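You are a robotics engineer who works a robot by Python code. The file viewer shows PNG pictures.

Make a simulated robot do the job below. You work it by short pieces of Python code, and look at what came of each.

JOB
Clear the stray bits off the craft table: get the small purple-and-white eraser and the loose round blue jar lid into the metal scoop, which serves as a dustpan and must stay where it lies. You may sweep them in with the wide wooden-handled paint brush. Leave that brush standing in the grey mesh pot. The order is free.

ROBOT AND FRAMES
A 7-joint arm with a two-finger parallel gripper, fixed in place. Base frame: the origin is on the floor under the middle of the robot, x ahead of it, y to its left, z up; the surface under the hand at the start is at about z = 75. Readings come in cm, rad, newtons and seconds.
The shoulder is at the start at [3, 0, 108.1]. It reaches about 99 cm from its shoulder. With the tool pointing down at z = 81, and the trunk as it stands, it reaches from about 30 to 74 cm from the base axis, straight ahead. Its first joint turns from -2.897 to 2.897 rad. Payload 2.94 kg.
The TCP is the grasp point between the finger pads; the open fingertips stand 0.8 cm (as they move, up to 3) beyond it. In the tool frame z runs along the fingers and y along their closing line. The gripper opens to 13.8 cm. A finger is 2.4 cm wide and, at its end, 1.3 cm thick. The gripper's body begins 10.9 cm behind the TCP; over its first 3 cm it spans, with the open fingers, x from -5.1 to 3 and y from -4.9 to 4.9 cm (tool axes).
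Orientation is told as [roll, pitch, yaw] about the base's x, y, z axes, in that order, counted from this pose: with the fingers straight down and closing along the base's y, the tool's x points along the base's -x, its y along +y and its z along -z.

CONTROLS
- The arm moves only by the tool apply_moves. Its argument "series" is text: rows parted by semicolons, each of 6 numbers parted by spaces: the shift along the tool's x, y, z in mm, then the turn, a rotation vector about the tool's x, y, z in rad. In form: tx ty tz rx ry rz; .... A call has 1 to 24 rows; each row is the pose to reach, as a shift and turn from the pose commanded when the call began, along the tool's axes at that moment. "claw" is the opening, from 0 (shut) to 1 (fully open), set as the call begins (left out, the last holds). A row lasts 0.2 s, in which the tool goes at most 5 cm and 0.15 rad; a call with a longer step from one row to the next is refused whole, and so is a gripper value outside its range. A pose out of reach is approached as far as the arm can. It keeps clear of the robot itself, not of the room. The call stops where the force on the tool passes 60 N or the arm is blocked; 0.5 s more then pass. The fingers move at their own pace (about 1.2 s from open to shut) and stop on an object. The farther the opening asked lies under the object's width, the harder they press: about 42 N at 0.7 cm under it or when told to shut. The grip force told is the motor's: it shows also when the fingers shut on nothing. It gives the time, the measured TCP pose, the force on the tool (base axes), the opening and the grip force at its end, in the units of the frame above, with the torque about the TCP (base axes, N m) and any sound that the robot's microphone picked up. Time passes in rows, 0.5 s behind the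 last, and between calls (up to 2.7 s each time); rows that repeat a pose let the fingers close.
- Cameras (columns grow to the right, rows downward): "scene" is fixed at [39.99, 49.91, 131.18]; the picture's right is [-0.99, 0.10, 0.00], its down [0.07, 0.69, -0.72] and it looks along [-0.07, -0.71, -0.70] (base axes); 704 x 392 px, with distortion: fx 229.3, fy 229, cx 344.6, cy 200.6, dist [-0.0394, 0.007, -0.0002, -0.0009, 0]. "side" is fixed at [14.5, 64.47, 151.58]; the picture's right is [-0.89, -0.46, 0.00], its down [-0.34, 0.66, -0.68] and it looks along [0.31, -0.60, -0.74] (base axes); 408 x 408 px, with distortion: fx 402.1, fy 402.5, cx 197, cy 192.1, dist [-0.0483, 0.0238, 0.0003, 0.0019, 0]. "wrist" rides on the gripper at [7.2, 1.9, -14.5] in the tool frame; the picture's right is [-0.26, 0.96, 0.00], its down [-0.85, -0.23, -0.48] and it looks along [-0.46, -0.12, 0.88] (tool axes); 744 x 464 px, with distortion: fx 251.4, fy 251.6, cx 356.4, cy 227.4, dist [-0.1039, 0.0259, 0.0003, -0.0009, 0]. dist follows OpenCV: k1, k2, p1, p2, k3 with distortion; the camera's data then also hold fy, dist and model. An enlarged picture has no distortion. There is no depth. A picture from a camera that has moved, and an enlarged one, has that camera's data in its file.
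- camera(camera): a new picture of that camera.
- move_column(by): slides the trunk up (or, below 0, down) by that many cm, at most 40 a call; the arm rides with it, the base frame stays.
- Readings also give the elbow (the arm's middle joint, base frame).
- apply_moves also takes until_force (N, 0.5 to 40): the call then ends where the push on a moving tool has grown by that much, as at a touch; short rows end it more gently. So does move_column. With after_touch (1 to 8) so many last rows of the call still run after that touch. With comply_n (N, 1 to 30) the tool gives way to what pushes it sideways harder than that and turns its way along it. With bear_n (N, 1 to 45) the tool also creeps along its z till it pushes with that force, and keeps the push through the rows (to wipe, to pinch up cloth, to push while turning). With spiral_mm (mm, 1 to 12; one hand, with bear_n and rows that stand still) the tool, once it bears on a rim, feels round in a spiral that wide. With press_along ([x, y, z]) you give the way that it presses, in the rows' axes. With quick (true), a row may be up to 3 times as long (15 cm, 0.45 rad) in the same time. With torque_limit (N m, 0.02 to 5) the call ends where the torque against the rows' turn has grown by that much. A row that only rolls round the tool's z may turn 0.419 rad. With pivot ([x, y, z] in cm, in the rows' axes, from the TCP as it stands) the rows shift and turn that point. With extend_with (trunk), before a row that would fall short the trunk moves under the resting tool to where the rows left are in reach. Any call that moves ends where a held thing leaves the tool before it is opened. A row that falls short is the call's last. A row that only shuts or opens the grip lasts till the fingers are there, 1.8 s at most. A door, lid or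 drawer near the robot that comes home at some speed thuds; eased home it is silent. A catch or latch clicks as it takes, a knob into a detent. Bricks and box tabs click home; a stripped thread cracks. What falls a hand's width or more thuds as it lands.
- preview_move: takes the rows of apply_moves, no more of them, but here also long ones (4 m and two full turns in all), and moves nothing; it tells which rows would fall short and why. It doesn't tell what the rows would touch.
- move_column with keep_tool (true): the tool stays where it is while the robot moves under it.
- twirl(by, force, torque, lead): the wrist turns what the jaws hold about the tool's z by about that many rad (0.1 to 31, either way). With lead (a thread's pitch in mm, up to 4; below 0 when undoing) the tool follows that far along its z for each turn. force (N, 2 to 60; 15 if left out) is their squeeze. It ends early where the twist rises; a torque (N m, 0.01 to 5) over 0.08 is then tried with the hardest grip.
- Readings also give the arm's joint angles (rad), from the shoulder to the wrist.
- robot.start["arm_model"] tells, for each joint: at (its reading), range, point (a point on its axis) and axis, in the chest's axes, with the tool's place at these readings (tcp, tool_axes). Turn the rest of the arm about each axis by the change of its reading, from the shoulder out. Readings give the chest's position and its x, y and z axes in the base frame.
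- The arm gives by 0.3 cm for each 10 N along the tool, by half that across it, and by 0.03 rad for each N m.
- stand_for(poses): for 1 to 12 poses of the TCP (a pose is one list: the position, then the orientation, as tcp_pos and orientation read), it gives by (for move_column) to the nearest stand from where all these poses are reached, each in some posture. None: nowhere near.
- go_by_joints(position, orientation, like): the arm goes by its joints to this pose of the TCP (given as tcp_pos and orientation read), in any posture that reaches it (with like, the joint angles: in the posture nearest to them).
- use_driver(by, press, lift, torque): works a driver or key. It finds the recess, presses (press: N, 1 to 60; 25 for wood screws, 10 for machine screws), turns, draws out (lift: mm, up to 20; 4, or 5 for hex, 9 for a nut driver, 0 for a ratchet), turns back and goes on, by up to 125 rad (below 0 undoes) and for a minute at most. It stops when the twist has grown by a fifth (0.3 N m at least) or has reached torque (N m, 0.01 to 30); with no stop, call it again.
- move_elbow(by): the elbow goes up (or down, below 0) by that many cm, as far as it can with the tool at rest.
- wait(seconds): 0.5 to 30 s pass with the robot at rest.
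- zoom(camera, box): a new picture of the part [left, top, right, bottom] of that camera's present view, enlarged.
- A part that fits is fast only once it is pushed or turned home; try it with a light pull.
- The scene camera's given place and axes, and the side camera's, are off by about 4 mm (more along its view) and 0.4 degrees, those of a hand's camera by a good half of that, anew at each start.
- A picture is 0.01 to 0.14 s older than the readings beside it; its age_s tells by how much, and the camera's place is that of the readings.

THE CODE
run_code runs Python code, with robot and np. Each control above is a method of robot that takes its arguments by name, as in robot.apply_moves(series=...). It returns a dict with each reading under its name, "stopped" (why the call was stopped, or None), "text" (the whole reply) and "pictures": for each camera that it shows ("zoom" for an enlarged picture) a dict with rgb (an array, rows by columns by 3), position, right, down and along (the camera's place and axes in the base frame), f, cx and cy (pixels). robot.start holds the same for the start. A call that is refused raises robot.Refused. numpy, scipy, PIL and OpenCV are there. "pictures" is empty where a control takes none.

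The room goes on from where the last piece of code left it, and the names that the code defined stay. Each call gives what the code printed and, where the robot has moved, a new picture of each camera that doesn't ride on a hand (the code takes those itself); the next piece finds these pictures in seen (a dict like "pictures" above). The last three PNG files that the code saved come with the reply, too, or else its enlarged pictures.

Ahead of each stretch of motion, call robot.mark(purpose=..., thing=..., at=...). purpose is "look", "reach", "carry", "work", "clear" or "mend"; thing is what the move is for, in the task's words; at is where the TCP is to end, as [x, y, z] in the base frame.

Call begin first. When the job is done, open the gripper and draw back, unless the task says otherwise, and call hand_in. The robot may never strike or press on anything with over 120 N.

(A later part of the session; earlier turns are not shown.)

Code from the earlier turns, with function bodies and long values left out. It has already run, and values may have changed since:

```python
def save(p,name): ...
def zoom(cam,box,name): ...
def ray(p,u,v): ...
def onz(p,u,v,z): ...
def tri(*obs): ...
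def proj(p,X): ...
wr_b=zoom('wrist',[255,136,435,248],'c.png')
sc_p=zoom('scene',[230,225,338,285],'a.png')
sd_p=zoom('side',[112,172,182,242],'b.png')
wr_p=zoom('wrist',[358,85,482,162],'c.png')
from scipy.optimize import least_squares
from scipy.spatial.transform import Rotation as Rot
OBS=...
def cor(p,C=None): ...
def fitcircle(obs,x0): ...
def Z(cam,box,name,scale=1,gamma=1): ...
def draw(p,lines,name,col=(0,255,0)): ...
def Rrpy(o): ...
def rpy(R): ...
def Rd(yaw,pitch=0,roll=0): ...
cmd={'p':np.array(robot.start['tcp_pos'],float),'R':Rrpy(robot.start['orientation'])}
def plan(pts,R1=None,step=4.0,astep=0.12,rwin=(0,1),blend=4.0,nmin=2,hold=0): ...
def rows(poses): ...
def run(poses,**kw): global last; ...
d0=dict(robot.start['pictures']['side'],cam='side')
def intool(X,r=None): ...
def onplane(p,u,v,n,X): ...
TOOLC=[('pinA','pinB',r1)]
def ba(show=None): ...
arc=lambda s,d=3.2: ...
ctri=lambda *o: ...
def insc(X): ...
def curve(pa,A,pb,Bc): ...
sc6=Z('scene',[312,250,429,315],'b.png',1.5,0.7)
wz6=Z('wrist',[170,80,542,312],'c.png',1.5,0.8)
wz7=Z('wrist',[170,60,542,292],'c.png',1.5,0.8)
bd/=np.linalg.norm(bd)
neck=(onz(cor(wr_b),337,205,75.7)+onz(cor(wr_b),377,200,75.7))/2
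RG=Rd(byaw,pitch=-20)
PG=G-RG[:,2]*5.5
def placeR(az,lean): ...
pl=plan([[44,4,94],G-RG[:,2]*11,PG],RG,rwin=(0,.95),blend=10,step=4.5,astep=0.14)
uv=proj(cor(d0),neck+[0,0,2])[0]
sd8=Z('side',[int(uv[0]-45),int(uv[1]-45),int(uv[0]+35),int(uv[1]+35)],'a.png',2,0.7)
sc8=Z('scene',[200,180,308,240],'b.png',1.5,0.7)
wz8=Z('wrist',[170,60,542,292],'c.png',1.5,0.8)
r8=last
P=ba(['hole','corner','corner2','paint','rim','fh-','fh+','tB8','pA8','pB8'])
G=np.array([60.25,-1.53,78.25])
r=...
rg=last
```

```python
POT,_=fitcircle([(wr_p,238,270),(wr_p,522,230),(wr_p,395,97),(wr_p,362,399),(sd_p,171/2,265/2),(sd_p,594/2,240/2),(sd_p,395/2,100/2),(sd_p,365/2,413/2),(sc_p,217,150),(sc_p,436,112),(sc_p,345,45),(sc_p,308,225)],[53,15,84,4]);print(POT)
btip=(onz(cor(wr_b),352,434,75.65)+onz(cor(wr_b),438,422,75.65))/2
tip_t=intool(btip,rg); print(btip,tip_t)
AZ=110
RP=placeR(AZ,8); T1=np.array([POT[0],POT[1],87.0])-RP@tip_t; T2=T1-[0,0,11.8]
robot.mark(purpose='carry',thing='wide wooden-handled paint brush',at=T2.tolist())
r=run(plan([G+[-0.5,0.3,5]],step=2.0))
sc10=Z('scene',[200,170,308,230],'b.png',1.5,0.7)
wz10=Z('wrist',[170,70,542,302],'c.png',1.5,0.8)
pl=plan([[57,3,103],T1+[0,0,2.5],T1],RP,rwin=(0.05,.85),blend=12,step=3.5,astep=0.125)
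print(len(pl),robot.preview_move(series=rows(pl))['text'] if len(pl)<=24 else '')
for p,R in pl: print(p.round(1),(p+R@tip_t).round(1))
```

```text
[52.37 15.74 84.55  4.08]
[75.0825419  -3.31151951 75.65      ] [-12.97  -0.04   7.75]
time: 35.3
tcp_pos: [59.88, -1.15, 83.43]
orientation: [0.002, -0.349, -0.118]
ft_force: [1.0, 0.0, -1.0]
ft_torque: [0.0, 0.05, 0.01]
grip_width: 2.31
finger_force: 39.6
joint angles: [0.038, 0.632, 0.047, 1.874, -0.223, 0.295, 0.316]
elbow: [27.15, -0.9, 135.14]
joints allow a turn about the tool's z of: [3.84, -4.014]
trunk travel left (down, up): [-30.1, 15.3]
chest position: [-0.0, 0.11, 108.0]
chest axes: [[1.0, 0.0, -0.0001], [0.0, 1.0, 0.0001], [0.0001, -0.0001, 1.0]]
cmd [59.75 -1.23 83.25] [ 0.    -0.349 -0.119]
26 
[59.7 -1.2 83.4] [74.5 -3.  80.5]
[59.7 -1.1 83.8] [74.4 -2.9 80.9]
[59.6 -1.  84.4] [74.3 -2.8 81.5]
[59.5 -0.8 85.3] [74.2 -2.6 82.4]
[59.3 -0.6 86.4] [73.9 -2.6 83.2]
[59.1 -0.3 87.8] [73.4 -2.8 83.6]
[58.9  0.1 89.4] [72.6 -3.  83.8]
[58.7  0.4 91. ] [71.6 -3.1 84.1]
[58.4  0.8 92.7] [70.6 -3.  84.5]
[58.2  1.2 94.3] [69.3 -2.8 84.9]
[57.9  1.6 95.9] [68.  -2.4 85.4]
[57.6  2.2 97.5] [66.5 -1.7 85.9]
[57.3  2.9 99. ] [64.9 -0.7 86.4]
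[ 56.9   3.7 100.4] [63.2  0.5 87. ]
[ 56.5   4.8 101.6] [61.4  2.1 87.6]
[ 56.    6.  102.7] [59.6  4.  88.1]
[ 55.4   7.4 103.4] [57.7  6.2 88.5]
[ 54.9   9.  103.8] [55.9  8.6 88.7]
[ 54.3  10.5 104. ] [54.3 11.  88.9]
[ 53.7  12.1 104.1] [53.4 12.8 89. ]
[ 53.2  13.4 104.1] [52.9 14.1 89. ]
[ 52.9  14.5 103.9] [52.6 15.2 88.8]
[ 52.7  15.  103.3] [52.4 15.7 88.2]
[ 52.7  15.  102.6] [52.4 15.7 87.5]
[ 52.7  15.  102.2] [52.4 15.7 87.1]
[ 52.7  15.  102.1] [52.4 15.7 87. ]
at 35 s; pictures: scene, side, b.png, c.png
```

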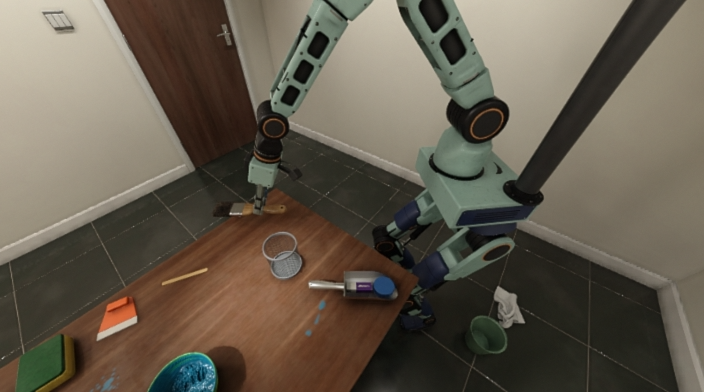

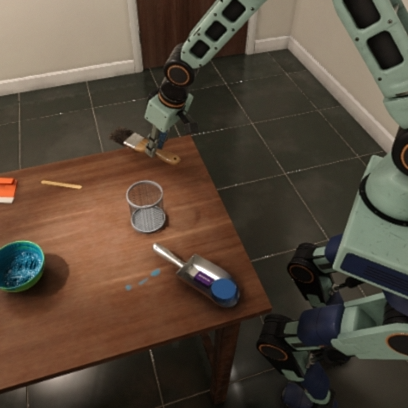

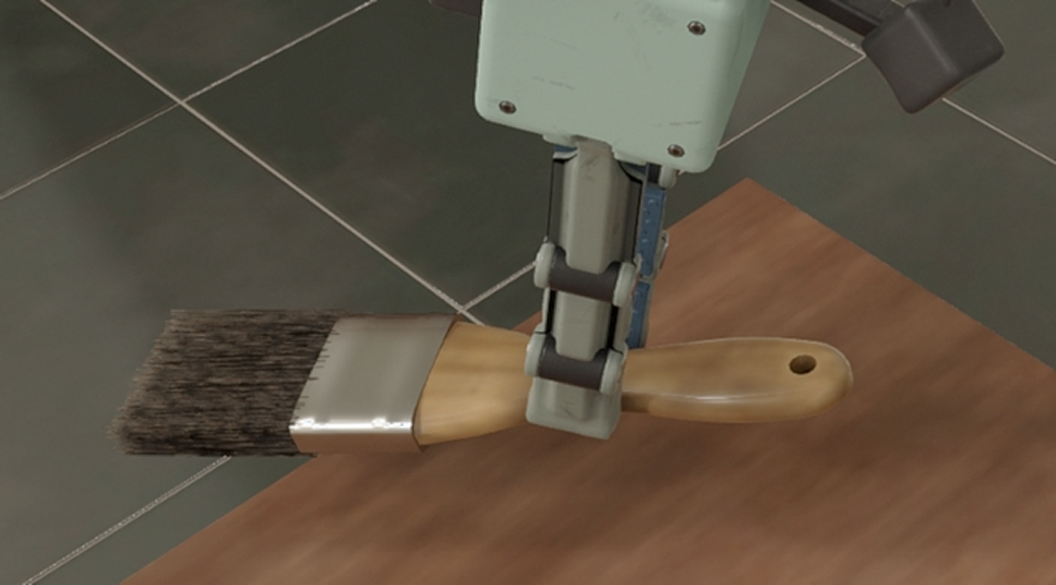

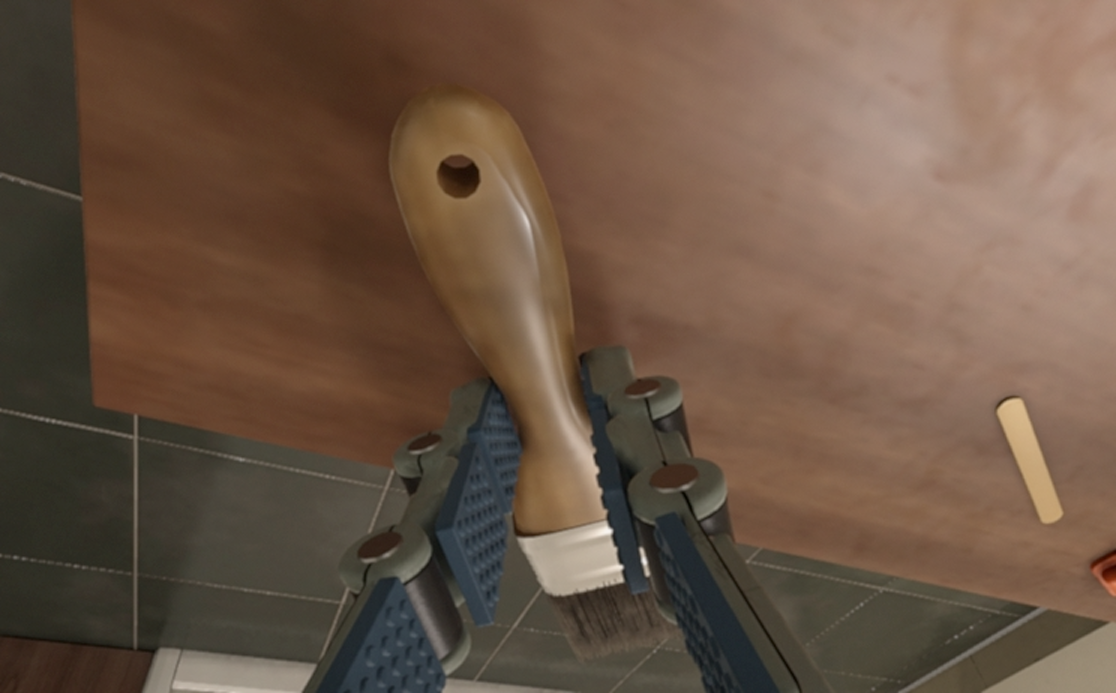

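```python
pl=plan([[56.5,6,103.5],T1+[0,0,1.5],T1],RP,rwin=(0.0,.93),blend=12,step=3.5,astep=0.125)
for p,R in pl[8:]: print(p.round(1),(p+R@tip_t).round(1))
pv=robot.preview_move(series=rows(pl))['text']; print(len(pl),pv)
tips=np.array([p+R@tip_t for p,R in pl]); near=np.linalg.norm(tips[:,:2]-POT[:2],axis=1)<8
assert 'every row' in pv and tips[near,2].min()>86.5
r=run(pl)
sd11=Z('side',[80,115,205,240],'a.png',2,0.7)
sc11=Z('scene',[200,195,362,285],'b.png',1.5,0.7)
wz11=Z('wrist',[220,160,520,347],'c.png',1.5,0.8)
```

```text
[58.1  2.4 93.5] [69.  -1.6 83.9]
[57.8  3.1 95.1] [67.7 -0.9 84.4]
[57.5  3.8 96.8] [66.2 -0.1 85. ]
[57.2  4.5 98.3] [64.7  0.9 85.7]
[56.8  5.4 99.9] [63.   2.3 86.5]
[ 56.3   6.5 101.2] [61.3  3.8 87.2]
[ 55.8   7.7 102.4] [59.4  5.7 87.9]
[ 55.2   9.1 103.3] [57.5  7.9 88.4]
[ 54.5  10.8 103.5] [55.5 10.4 88.5]
[ 53.8  12.3 103.5] [53.9 12.7 88.4]
[ 53.3  13.6 103.4] [53.  14.3 88.3]
[ 52.9  14.6 103.2] [52.6 15.3 88.1]
[ 52.7  15.  102.7] [52.4 15.7 87.6]
[ 52.7  15.  102.2] [52.4 15.7 87.2]
[ 52.7  15.  102.1] [52.4 15.7 87. ]
23 every row is in reach
time: 40.1
tcp_pos: [52.62, 15.03, 102.18]
orientation: [0.004, 1.077, -1.217]
ft_force: [0.2, 0.3, -2.2]
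ft_torque: [0.0, 0.0, 0.03]
grip_width: 2.31
finger_force: 39.7
joint angles: [0.339, 0.789, 0.335, 1.396, 0.723, 1.532, 0.937]
elbow: [29.57, -7.87, 131.27]
joints allow a turn about the tool's z of: [2.269, -5.061]
trunk travel left (down, up): [-30.1, 15.3]
chest position: [-0.01, 0.11, 107.97]
chest axes: [[1.0, 0.0, 0.0], [0.0, 1.0, 0.0], [0.0, 0.0, 1.0]]
cmd [ 52.67  15.05 102.09] [-0.     1.082 -1.222]
at 40 s; pictures: scene, side, a.png, b.png, c.png
```

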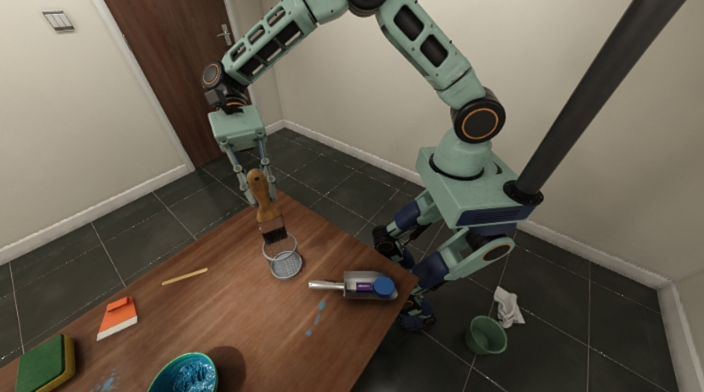

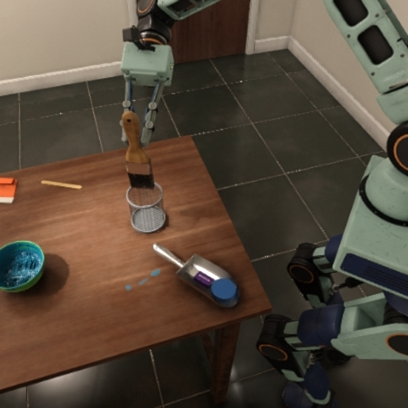

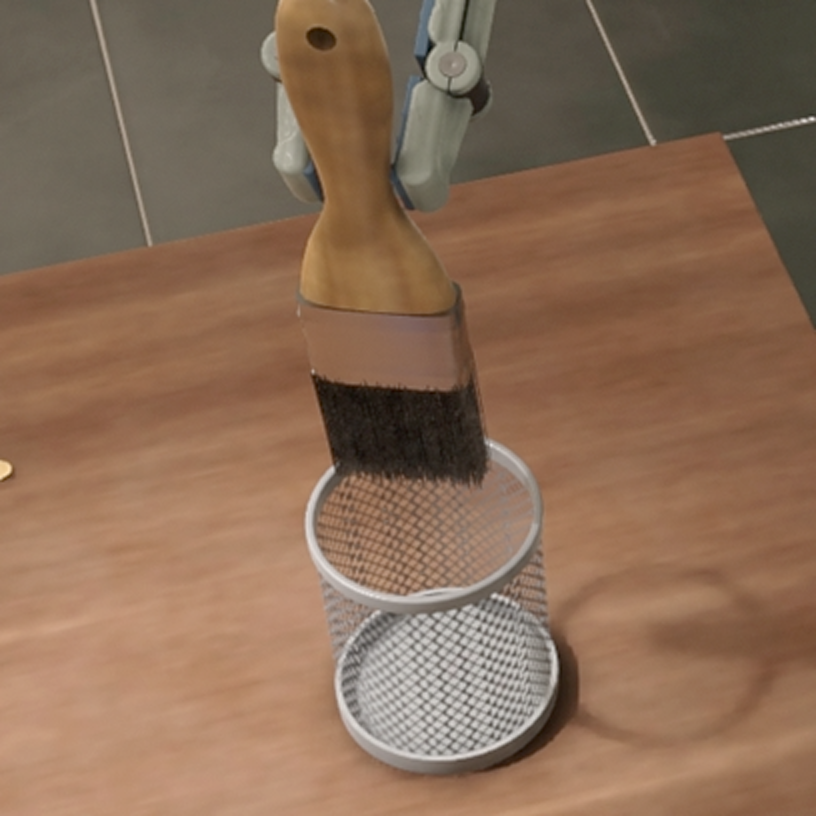

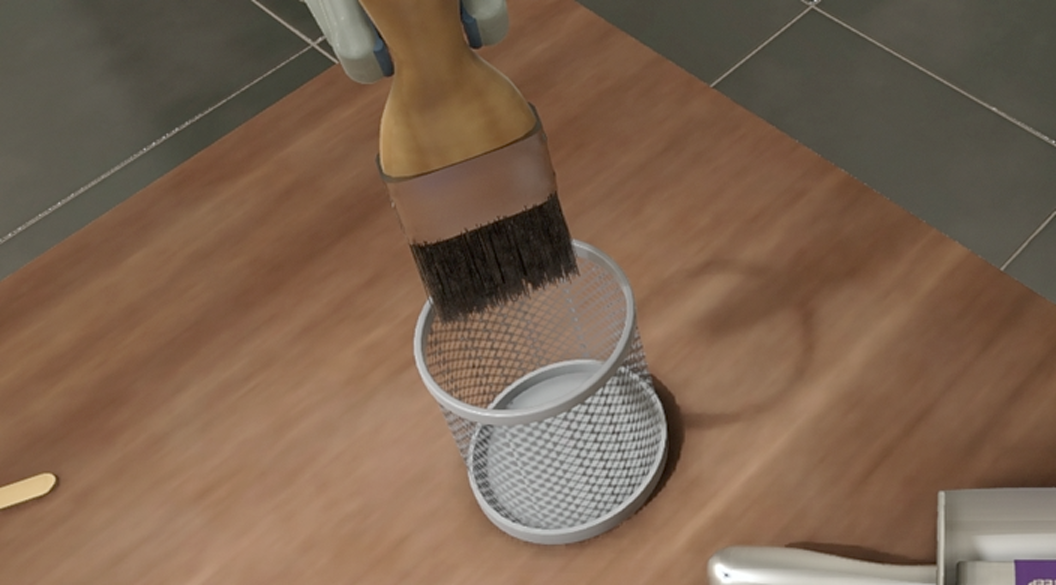

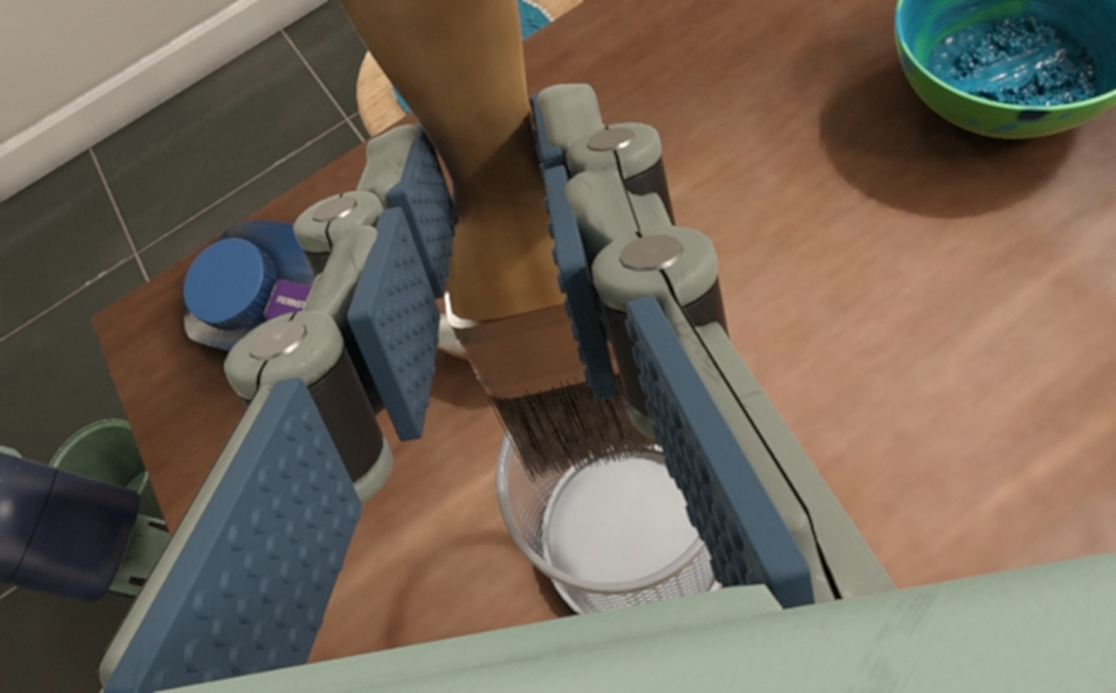

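```python
Rt=Rrpy(last['orientation']); T=np.array(last['tcp_pos'])
a_t=RG.T@bd; n_t=RG.T@np.array([0,0,-1.]); w_t=np.array([0,1.,0])
def sect(s,hw_=2.6,ht=0.7): return [T+Rt@(tip_t-a_t*s+i*hw_*w_t+j*ht*n_t) for i,j in((1,1),(1,-1),(-1,-1),(-1,1),(1,1))]
tt=np.linspace(0,2*np.pi,50)
circ=lambda z,r_: np.stack([POT[0]+r_*np.cos(tt),POT[1]+r_*np.sin(tt),z+0*tt],1)
LL=[sect(0),sect(5.4,2.5),sect(9.2,2.5),circ(POT[2],4.08)]
draw(sd11,LL,'a.png');draw(sc11,LL,'b.png');draw(wz11,LL,'c.png')
print(T+Rt@tip_t,T+Rt@(tip_t-9.4*a_t))
print(ctri((sd11,337,472),(sc11,441,321)),ctri((sd11,482,486),(sc11,579,274)))
```

```text
[52.37705454 15.66181243 87.08606776] [51.89527784 16.92913234 96.38777682]
(array([54.81, 17.02, 86.75]), [0.09, 0.09]) (array([49.95, 15.56, 86.98]), [0.02, 0.02])
at 40 s; pictures: a.png, b.png, c.png
```

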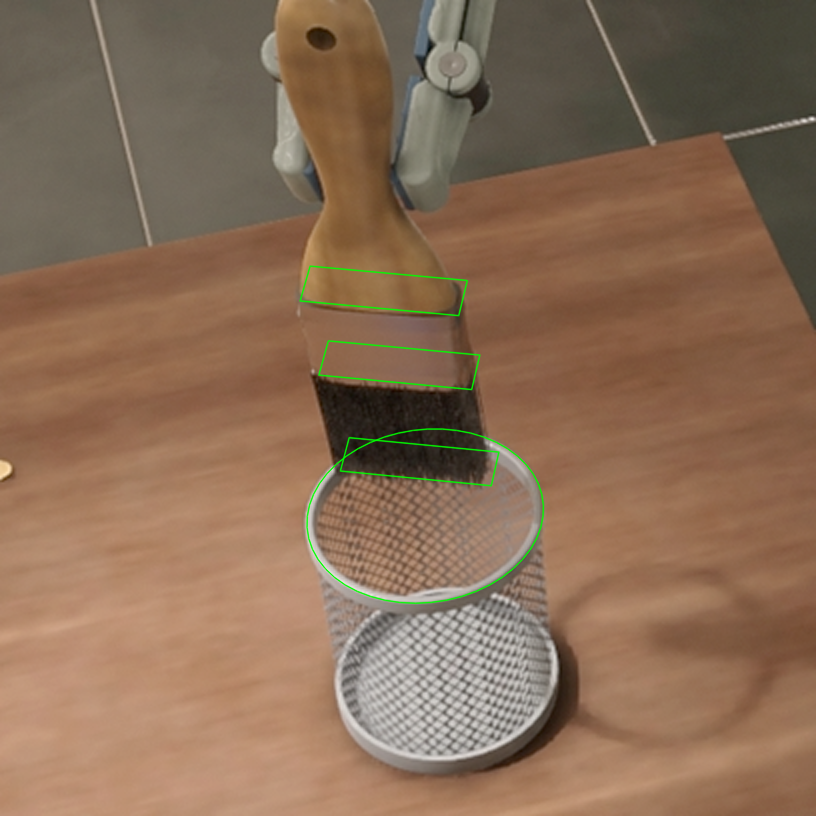

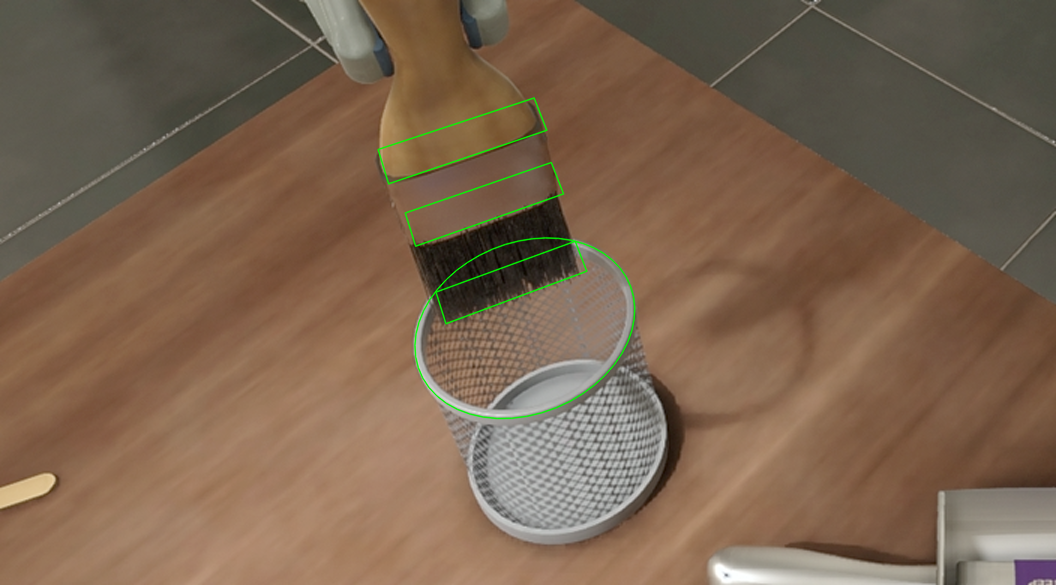

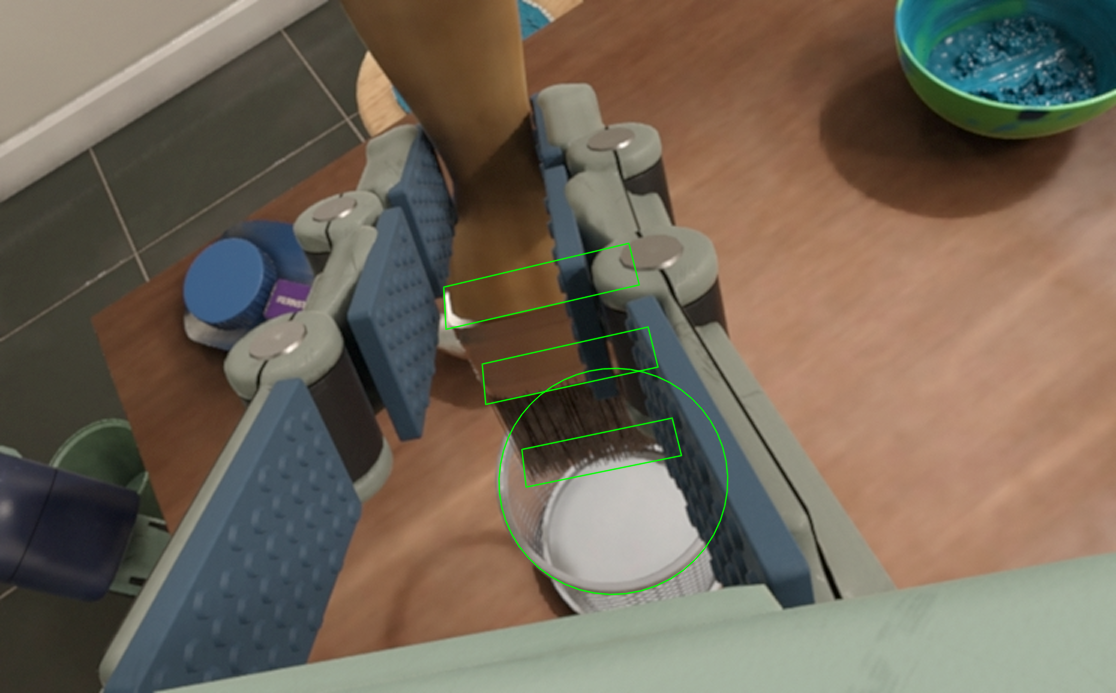

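```python
ps=[(cmd['p']-[0,0,dz],RP) for dz in (1,3.5,6.5,9,10.5,11.0,11.3,11.6,11.9,12.1)]
r=run(ps,until_force=2.0)
print(np.array(last['tcp_pos'])+Rrpy(last['orientation'])@tip_t)
sd12=Z('side',[90,130,200,240],'a.png',2,0.7)
sc12=Z('scene',[200,195,362,285],'b.png',1.5,0.7)
wz12=Z('wrist',[220,160,520,347],'c.png',1.5,0.8)
```

```text
!! short of aim [52.66540169 15.04534269 89.99023489]
time: 45.6
tcp_pos: [52.8, 15.23, 90.88]
orientation: [0.002, 1.078, -1.219]
ft_force: [-0.2, -0.4, 1.2]
ft_torque: [0.02, -0.02, 0.0]
grip_width: 2.31
finger_force: 39.0
joint angles: [0.321, 0.977, 0.307, 1.405, 0.696, 1.401, 0.794]
elbow: [33.42, -9.48, 125.74]
joints allow a turn about the tool's z of: [2.443, -4.887]
trunk travel left (down, up): [-30.1, 15.3]
chest position: [-0.01, 0.11, 107.96]
chest axes: [[1.0, 0.0, 0.0001], [0.0, 1.0, 0.0], [-0.0001, 0.0, 1.0]]
stopped in row 9: the force on the tool changed by as much as was asked; the commanded pose now lies on the row's line, as far along as the tool got
cmd [52.8  15.23 90.88] [ 0.002  1.078 -1.219]
[52.53857693 15.87109742 75.786768  ]
at 46 s; pictures: scene, side, a.png, b.png, c.png
```

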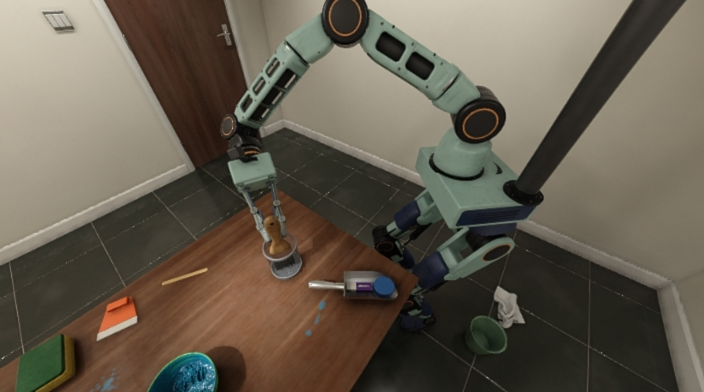

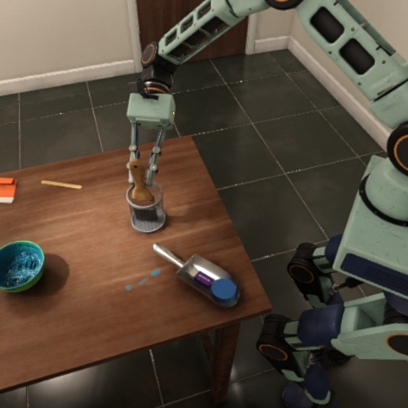

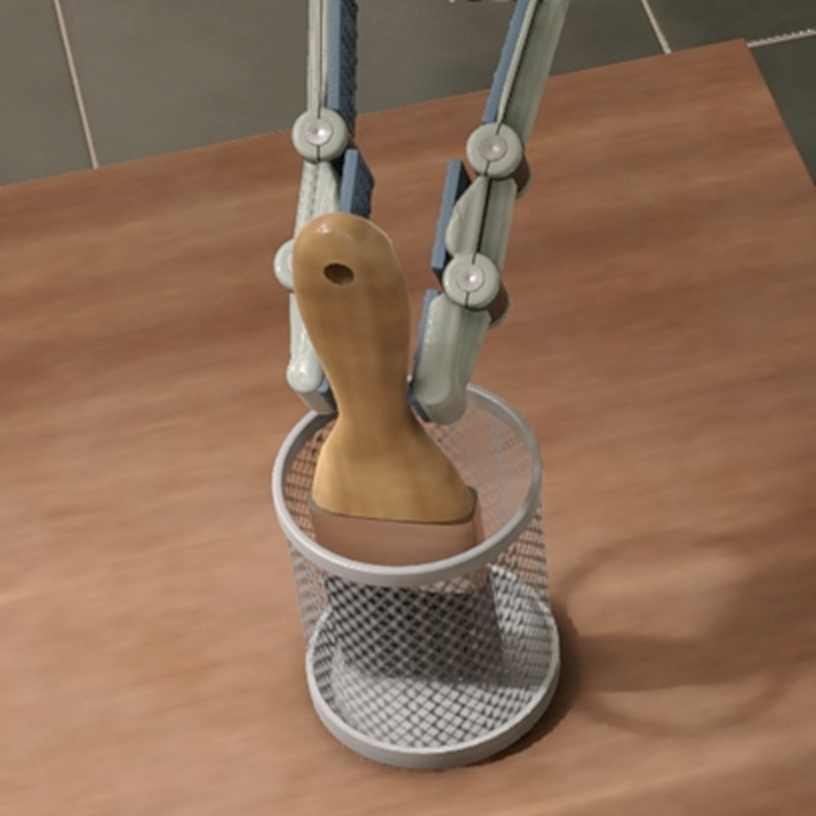

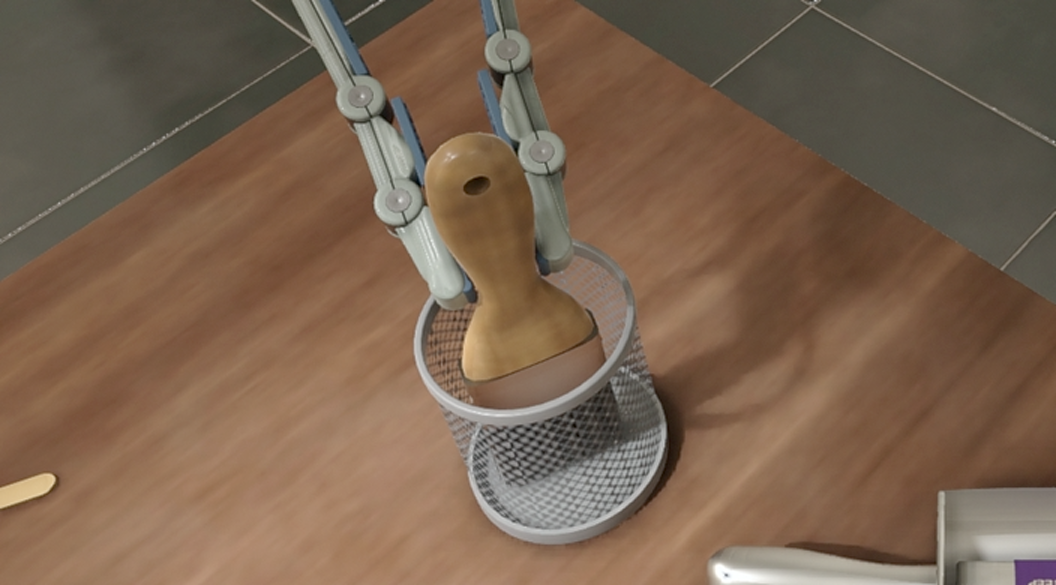

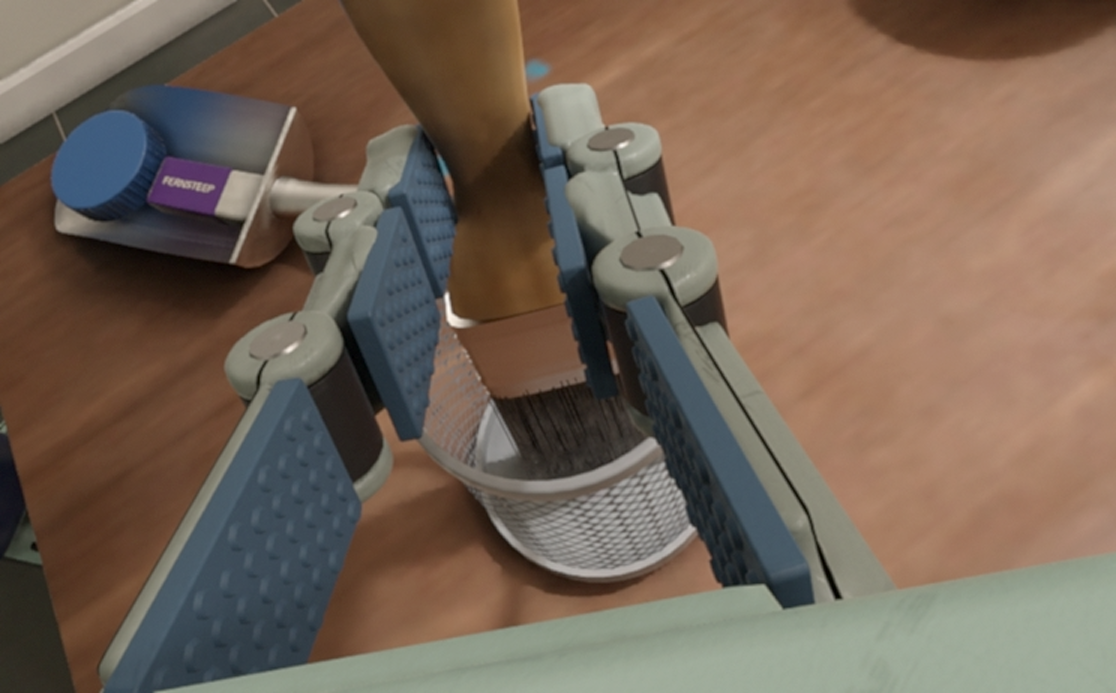

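```python
END=cmd['p']-cmd['R'][:,2]*12+np.array([0,0,6])
robot.mark(purpose='clear',thing='wide wooden-handled paint brush',at=END.tolist())
ps=[(cmd['p'],cmd['R'])]*2+plan([cmd['p']-cmd['R'][:,2]*7,END],step=3.5)
r=run(ps,claw=1.0)
sd13=Z('side',[60,130,270,340],'a.png',2,0.7)
sc13=Z('scene',[230,195,420,310],'b.png',1.5,0.7)
w13=robot.camera(camera='wrist')['pictures']['wrist']; w13['cam']='wrist'; save(w13,'c.png')
```

```text
time: 48.9
tcp_pos: [56.44, 5.16, 102.57]
orientation: [0.001, 1.077, -1.219]
ft_force: [-0.2, 0.7, 0.9]
ft_torque: [0.0, 0.04, -0.04]
grip_width: 13.8
finger_force: 0.1
joint angles: [0.414, 0.941, 0.278, 1.075, 0.663, 1.765, 0.96]
elbow: [32.02, -11.44, 126.68]
joints allow a turn about the tool's z of: [2.094, -4.887]
trunk travel left (down, up): [-30.1, 15.3]
chest position: [-0.01, 0.11, 107.97]
chest axes: [[1.0, 0.0, -0.0001], [0.0, 1.0, 0.0], [0.0001, 0.0, 1.0]]
cmd [ 56.42   5.3  102.56] [ 0.002  1.078 -1.219]
at 49 s; pictures: scene, side, a.png, b.png, c.png
```

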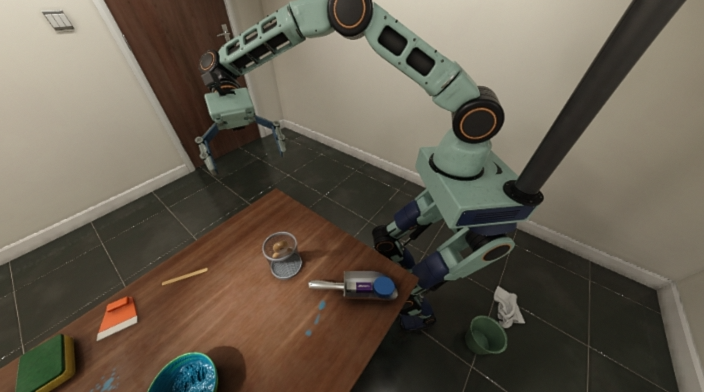

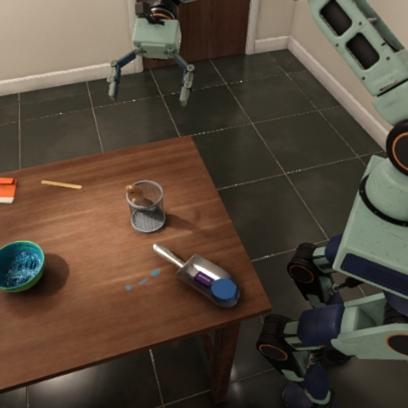

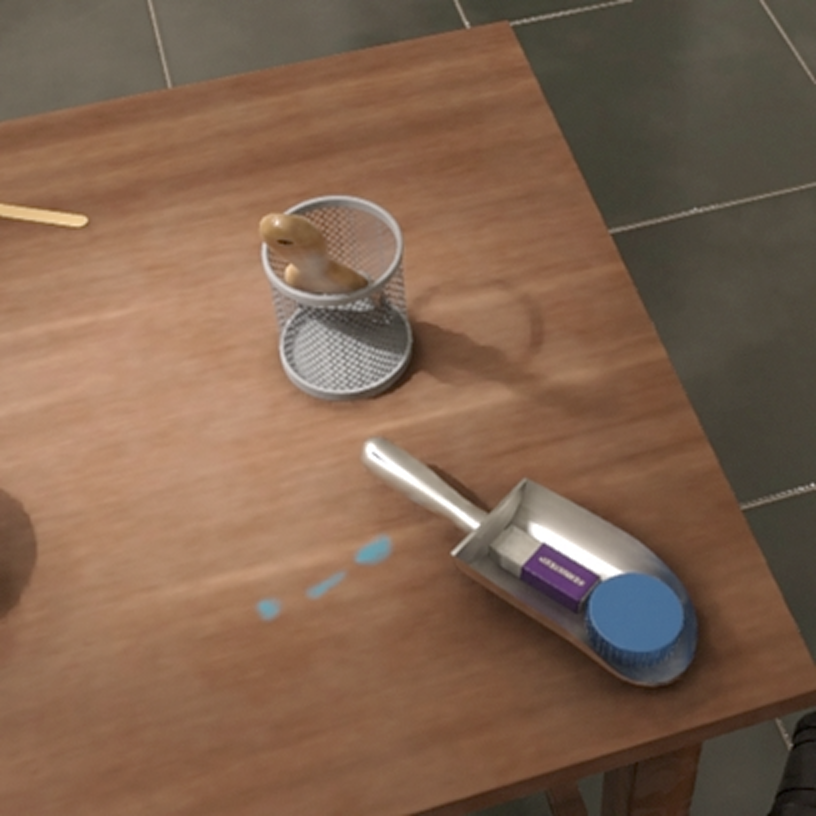

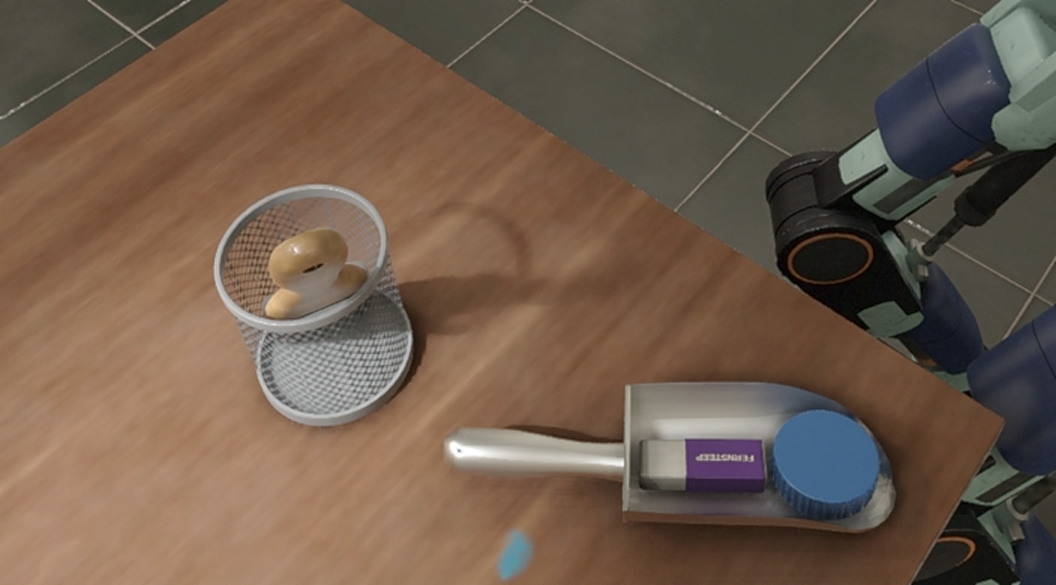

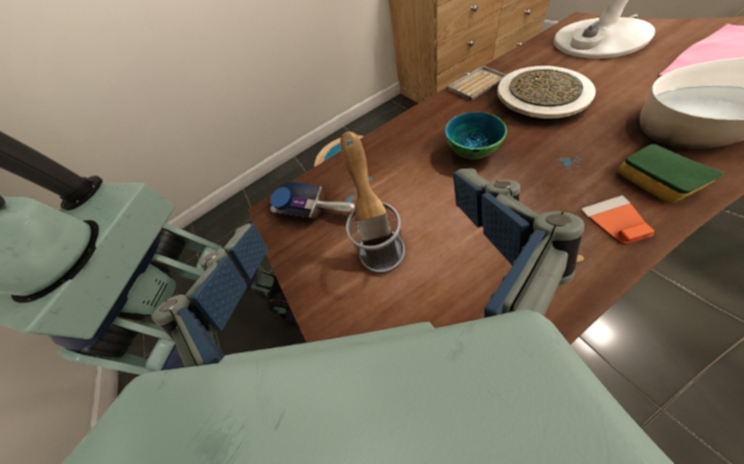

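```python
sd14=Z('side',[60,130,270,340],'a.png',2,0.7)
sc14=Z('scene',[230,195,420,310],'b.png',1.5,0.7)
wz14=Z('wrist',[245,120,500,280],'c.png',1.5,0.7)
H,e=ctri((sd13,285,242),(sc13,313,268),(w13,349,141)); print(H,e)
F,e=ctri((sd13,326,284),(sc13,316,294),(w13,371,216)); print(F,e)
d=H-F; print(np.degrees(np.arccos(d[2]/np.linalg.norm(d))),np.linalg.norm(d))
draw(sd14,[circ(POT[2],4.08),[P['bcf']],[P['bcn']],[H]],'a.png');draw(sc14,[circ(POT[2],4.08),[P['bcf']],[P['bcn']],[H]],'b.png')
```

```text
[49.34 23.41 93.97] [0.05, 0.04, 0.02]
[51.61 17.78 83.84] [0.09, 0.09, 0.03]
30.932153763118233 11.809602025470625
at 49 s; pictures: c.png, a.png, b.png
```

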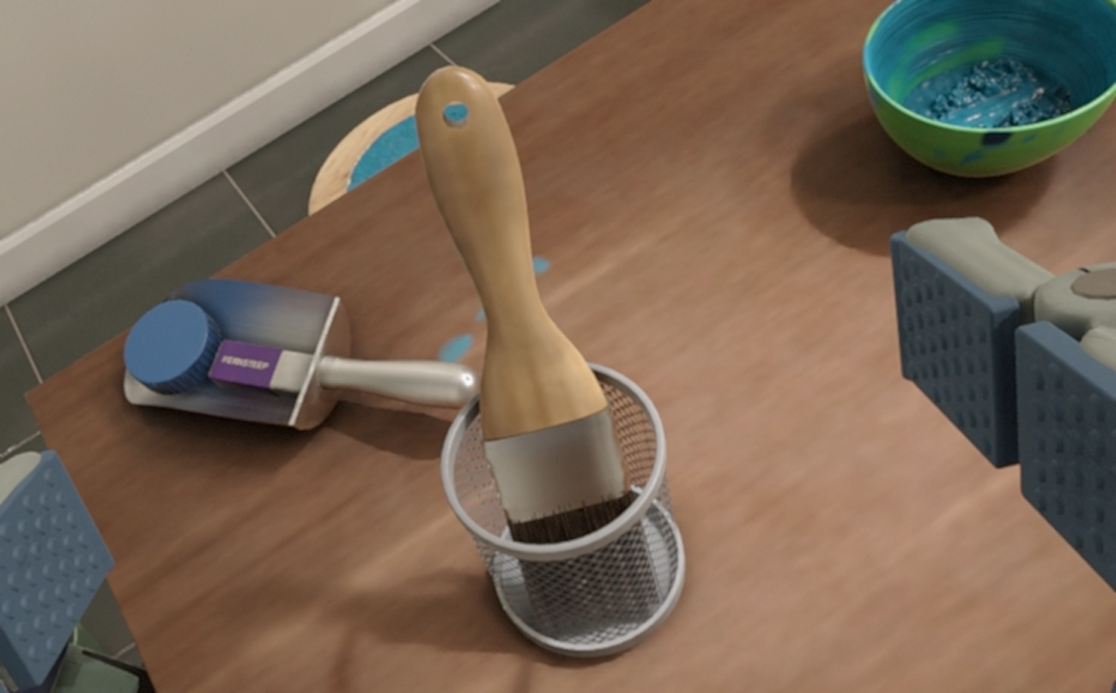

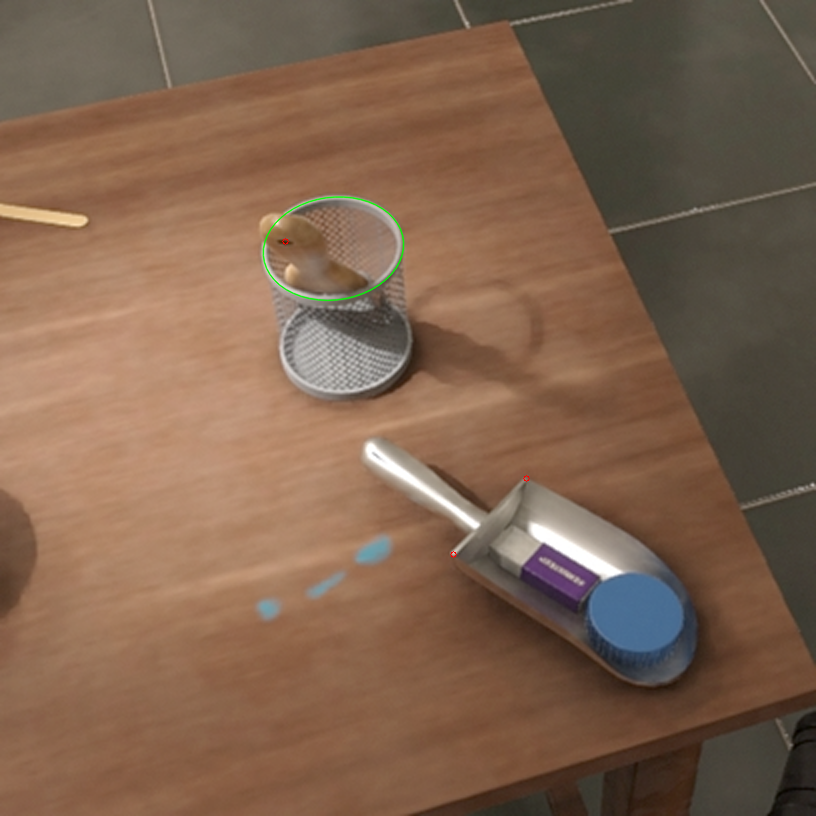

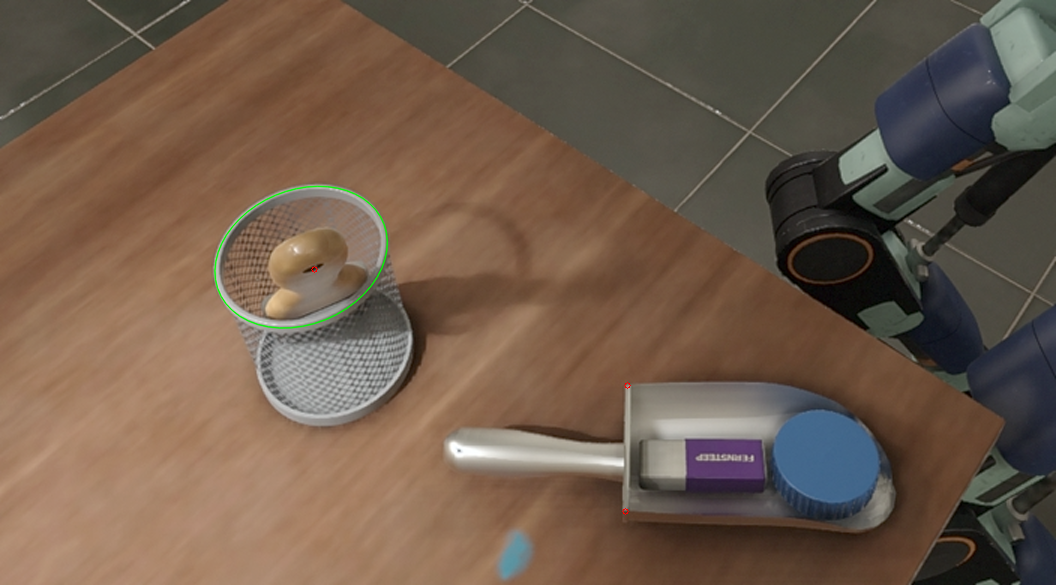

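```python
C0=btip
ob=[(P['hole'],wz14,456,115),(P['fh-'],wz14,485,441),(P['fh+'],wz14,607,408),(P['fb-'],wz14,510,523),(P['fb+'],wz14,626,493),
    (P['hole']-[0,0,1.2],sd14,285,242),(P['hole']-[0,0,1.2],sc14,313,268)]
Rin=Rot.from_matrix(placeR(110,27)@RG.T)
def f(x): return np.concatenate([proj(cor(p),x[:3]+(Rot.from_rotvec(x[3:])*Rin).apply(X-C0))[0]-[u,v] for X,p,u,v in ob])
s=least_squares(f,[53,14,75.7,0,0,0]); ax=(Rot.from_rotvec(s.x[3:])*Rin).apply(-bd)
print(s.x[:3].round(2),np.degrees(np.arccos(ax[2])).round(1),s.fun.round(1))
```

```text
[53.   13.58 75.67] 28.2 [-0.4  0.8 -1.5  0.4 -0.5 -0.4 -1.3  0.5  2.6 -0.9  0.  -1.  -0.8  1.2]
at 49 s; pictures: none, as the robot has not moved
```

Request:
hand_in()

```text
Handed in.
```

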